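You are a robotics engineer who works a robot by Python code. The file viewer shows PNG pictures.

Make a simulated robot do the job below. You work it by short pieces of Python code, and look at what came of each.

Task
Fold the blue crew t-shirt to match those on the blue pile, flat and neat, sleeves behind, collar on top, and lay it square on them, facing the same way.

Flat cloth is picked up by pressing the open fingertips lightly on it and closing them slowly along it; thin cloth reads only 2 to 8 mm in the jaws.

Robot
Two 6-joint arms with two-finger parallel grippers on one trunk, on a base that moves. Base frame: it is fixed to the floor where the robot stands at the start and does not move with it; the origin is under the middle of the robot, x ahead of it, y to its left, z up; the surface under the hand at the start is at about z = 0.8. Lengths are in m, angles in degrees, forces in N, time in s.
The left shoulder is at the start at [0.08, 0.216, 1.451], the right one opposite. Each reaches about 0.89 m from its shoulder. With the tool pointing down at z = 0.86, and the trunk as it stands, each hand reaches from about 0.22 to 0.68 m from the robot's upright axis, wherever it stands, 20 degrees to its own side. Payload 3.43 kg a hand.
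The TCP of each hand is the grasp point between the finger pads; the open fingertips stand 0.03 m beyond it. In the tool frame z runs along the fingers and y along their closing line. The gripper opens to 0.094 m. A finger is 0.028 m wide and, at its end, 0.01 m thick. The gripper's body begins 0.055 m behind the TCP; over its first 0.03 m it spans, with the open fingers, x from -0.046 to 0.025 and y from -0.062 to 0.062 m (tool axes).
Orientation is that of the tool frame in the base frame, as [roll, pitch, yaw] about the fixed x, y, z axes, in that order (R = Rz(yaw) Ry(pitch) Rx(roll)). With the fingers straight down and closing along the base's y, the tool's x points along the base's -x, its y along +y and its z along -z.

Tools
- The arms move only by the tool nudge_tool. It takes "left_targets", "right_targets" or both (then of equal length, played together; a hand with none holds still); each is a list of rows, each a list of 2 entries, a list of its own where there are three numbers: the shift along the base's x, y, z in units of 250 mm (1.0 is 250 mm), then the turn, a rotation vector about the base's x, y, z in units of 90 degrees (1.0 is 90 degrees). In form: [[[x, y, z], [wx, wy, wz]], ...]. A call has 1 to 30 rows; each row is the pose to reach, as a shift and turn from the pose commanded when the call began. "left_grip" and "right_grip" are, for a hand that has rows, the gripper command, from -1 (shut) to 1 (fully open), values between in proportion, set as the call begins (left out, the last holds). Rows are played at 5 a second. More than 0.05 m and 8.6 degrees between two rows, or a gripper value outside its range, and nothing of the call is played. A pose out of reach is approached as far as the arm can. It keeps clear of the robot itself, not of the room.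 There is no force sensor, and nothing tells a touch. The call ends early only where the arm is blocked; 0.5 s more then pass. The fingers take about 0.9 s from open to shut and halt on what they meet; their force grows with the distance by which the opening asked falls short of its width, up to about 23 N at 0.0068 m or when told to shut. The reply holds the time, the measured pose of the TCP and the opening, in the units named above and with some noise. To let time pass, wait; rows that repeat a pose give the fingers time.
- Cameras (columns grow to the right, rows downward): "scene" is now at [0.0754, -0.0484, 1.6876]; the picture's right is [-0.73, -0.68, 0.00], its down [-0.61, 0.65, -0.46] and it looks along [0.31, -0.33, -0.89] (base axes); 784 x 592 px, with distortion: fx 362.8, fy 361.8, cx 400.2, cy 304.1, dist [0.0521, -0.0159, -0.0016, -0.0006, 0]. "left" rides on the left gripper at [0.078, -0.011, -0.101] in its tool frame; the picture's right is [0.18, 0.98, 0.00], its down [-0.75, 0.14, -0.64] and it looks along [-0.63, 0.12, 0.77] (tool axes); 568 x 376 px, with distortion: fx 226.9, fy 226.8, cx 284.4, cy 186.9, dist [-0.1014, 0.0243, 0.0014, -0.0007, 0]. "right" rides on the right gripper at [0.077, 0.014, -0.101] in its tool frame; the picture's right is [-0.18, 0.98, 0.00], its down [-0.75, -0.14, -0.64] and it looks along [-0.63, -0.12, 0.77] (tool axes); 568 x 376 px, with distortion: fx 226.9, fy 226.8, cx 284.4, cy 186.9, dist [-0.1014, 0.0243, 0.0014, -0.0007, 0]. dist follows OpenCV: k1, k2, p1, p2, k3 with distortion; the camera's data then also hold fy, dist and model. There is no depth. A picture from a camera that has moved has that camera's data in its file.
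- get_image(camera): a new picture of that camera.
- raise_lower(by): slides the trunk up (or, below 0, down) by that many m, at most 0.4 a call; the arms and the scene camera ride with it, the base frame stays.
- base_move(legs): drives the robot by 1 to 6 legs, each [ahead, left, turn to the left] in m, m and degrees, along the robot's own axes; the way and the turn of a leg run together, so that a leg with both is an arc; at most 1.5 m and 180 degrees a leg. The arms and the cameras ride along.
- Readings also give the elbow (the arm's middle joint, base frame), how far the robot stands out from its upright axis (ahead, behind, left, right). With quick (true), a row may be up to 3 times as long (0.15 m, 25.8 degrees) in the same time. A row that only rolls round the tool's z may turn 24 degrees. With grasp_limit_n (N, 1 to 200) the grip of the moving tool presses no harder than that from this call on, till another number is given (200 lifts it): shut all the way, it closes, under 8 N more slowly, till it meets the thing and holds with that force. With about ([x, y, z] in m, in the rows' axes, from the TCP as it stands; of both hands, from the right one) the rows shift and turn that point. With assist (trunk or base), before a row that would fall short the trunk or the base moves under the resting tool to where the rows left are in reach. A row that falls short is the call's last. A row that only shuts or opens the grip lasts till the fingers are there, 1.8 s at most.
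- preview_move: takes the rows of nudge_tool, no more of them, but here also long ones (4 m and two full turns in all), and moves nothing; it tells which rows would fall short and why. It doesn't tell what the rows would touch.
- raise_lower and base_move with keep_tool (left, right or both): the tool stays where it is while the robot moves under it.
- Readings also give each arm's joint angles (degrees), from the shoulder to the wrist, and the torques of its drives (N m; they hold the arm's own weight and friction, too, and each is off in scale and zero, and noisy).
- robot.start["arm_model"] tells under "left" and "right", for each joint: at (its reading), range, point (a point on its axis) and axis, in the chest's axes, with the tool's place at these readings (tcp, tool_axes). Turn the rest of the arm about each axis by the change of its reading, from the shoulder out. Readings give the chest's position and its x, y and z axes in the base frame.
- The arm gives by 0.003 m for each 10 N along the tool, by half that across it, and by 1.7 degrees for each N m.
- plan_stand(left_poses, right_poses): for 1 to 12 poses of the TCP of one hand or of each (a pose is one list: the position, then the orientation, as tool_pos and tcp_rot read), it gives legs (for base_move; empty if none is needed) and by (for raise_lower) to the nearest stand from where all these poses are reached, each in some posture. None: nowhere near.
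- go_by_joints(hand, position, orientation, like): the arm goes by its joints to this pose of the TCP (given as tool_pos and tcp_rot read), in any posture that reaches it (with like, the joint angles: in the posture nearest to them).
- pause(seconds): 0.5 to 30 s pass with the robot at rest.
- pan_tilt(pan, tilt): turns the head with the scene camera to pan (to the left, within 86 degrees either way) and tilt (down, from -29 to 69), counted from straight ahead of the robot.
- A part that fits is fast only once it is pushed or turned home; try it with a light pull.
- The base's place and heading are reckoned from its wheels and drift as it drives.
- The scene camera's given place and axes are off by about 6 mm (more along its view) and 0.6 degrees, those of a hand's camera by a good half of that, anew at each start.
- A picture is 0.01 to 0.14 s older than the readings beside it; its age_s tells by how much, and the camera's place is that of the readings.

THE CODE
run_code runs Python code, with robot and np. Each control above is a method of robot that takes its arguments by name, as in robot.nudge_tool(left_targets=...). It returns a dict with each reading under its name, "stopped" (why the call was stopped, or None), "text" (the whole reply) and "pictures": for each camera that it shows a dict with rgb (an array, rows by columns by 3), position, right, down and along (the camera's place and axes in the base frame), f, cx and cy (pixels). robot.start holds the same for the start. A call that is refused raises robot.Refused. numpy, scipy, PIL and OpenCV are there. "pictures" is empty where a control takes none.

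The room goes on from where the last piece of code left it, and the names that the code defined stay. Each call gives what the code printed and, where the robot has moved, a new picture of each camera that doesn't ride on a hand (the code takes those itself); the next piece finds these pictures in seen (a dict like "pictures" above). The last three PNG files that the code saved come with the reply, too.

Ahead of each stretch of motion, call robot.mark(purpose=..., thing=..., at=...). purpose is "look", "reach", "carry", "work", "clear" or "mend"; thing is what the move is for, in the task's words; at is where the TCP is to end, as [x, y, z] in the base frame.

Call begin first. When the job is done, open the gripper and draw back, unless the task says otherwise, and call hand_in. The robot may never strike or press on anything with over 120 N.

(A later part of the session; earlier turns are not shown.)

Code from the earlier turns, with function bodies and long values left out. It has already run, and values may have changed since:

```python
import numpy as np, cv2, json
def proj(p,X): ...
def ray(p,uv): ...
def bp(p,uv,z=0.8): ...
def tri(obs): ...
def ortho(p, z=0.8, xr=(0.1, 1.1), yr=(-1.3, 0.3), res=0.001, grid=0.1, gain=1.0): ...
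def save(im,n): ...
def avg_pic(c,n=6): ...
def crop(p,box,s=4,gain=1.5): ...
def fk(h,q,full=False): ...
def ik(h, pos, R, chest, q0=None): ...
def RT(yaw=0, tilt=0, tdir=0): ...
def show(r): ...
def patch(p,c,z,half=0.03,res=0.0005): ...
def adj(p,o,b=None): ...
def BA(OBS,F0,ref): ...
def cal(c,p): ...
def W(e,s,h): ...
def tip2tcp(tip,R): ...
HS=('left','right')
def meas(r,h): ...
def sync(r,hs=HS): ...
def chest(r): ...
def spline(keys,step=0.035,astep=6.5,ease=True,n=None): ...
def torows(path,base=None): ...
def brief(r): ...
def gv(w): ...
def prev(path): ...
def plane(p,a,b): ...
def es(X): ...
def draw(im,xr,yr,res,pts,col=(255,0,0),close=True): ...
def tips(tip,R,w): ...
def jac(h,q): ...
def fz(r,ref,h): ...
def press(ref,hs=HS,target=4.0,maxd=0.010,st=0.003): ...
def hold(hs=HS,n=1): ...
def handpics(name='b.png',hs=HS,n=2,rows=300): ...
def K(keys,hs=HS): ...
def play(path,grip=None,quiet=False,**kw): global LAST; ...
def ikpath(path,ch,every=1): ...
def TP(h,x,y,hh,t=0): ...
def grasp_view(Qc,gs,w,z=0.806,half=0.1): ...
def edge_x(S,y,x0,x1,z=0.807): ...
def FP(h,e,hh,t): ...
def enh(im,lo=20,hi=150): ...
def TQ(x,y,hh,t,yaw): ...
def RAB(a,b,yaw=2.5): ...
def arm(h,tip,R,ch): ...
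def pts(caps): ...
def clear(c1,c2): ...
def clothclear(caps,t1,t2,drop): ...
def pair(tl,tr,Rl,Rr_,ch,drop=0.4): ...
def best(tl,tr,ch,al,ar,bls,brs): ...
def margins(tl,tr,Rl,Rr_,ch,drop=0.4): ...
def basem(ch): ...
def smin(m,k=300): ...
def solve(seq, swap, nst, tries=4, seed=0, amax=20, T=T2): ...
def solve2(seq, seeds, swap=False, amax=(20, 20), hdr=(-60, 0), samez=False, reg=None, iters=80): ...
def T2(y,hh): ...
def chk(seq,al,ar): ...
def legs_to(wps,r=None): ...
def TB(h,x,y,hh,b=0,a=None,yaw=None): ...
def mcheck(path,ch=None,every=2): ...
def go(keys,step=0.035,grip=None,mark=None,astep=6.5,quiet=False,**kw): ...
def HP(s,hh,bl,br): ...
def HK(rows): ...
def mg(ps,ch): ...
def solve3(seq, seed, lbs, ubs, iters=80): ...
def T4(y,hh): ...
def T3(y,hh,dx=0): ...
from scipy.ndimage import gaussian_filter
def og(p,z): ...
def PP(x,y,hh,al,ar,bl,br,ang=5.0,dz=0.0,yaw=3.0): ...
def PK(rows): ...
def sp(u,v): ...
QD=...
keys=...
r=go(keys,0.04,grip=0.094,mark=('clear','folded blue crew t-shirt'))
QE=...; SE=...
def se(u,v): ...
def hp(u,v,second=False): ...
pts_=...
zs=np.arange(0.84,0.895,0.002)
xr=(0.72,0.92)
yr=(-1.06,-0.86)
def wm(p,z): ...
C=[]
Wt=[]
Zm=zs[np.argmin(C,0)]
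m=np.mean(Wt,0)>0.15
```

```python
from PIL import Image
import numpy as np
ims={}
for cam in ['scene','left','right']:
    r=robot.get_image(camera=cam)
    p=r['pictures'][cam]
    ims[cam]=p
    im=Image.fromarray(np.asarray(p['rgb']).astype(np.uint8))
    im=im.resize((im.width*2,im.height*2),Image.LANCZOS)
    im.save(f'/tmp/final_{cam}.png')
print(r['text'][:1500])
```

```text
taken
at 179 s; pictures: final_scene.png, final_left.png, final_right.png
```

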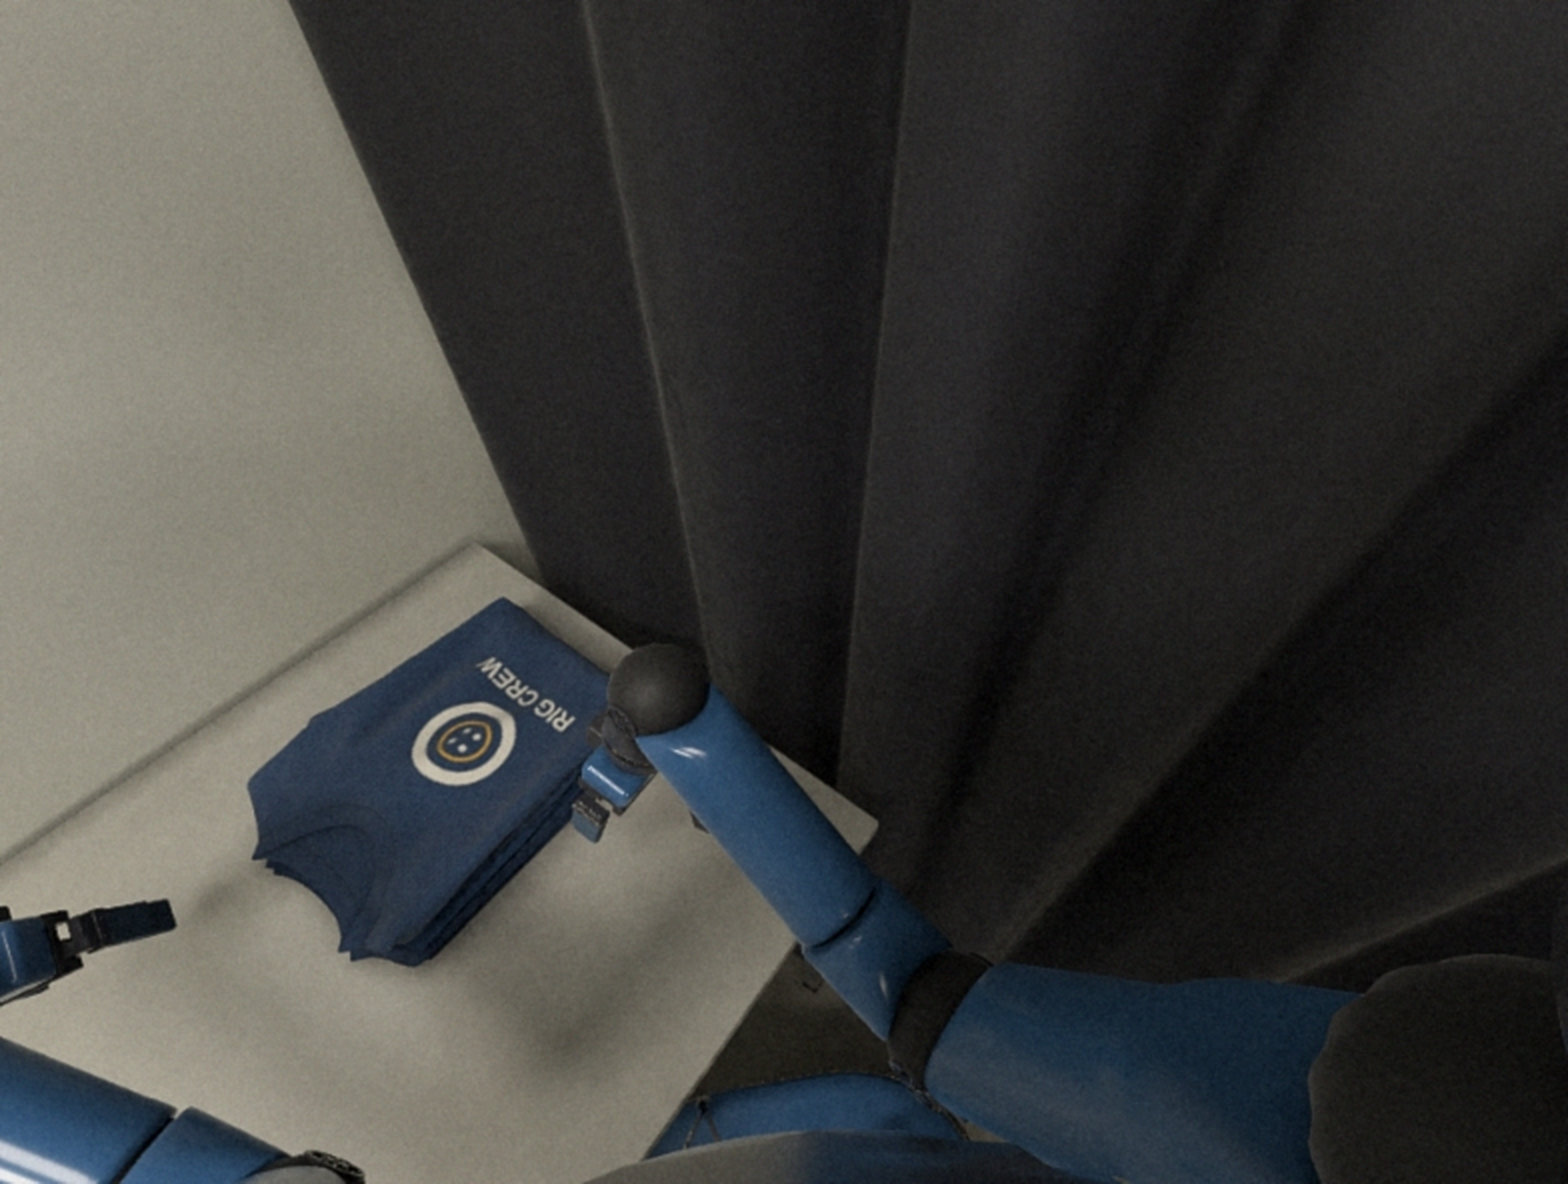

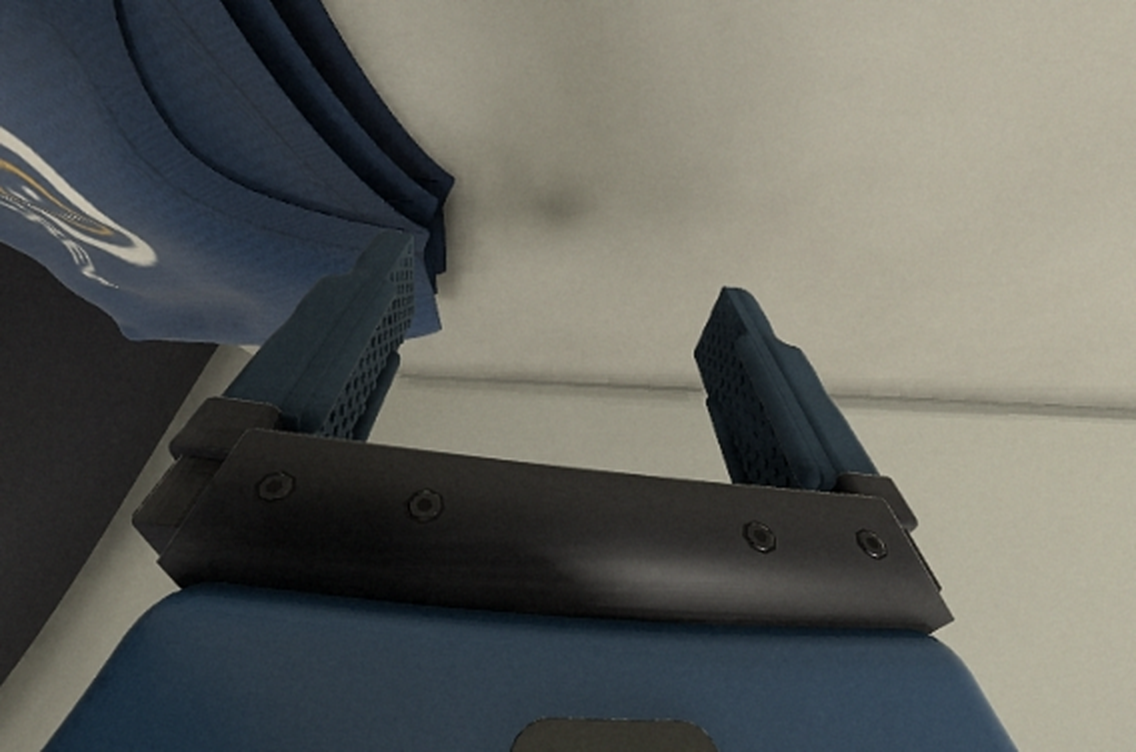

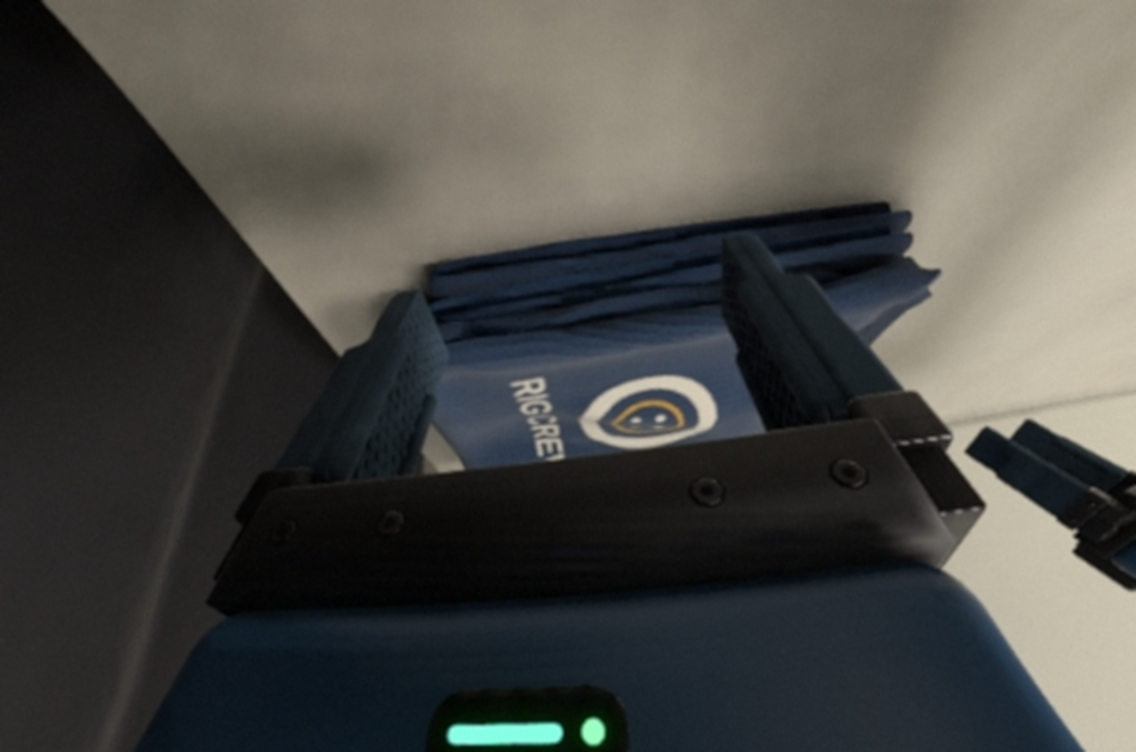

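Request:
hand_in()

```text
Handed in.
```

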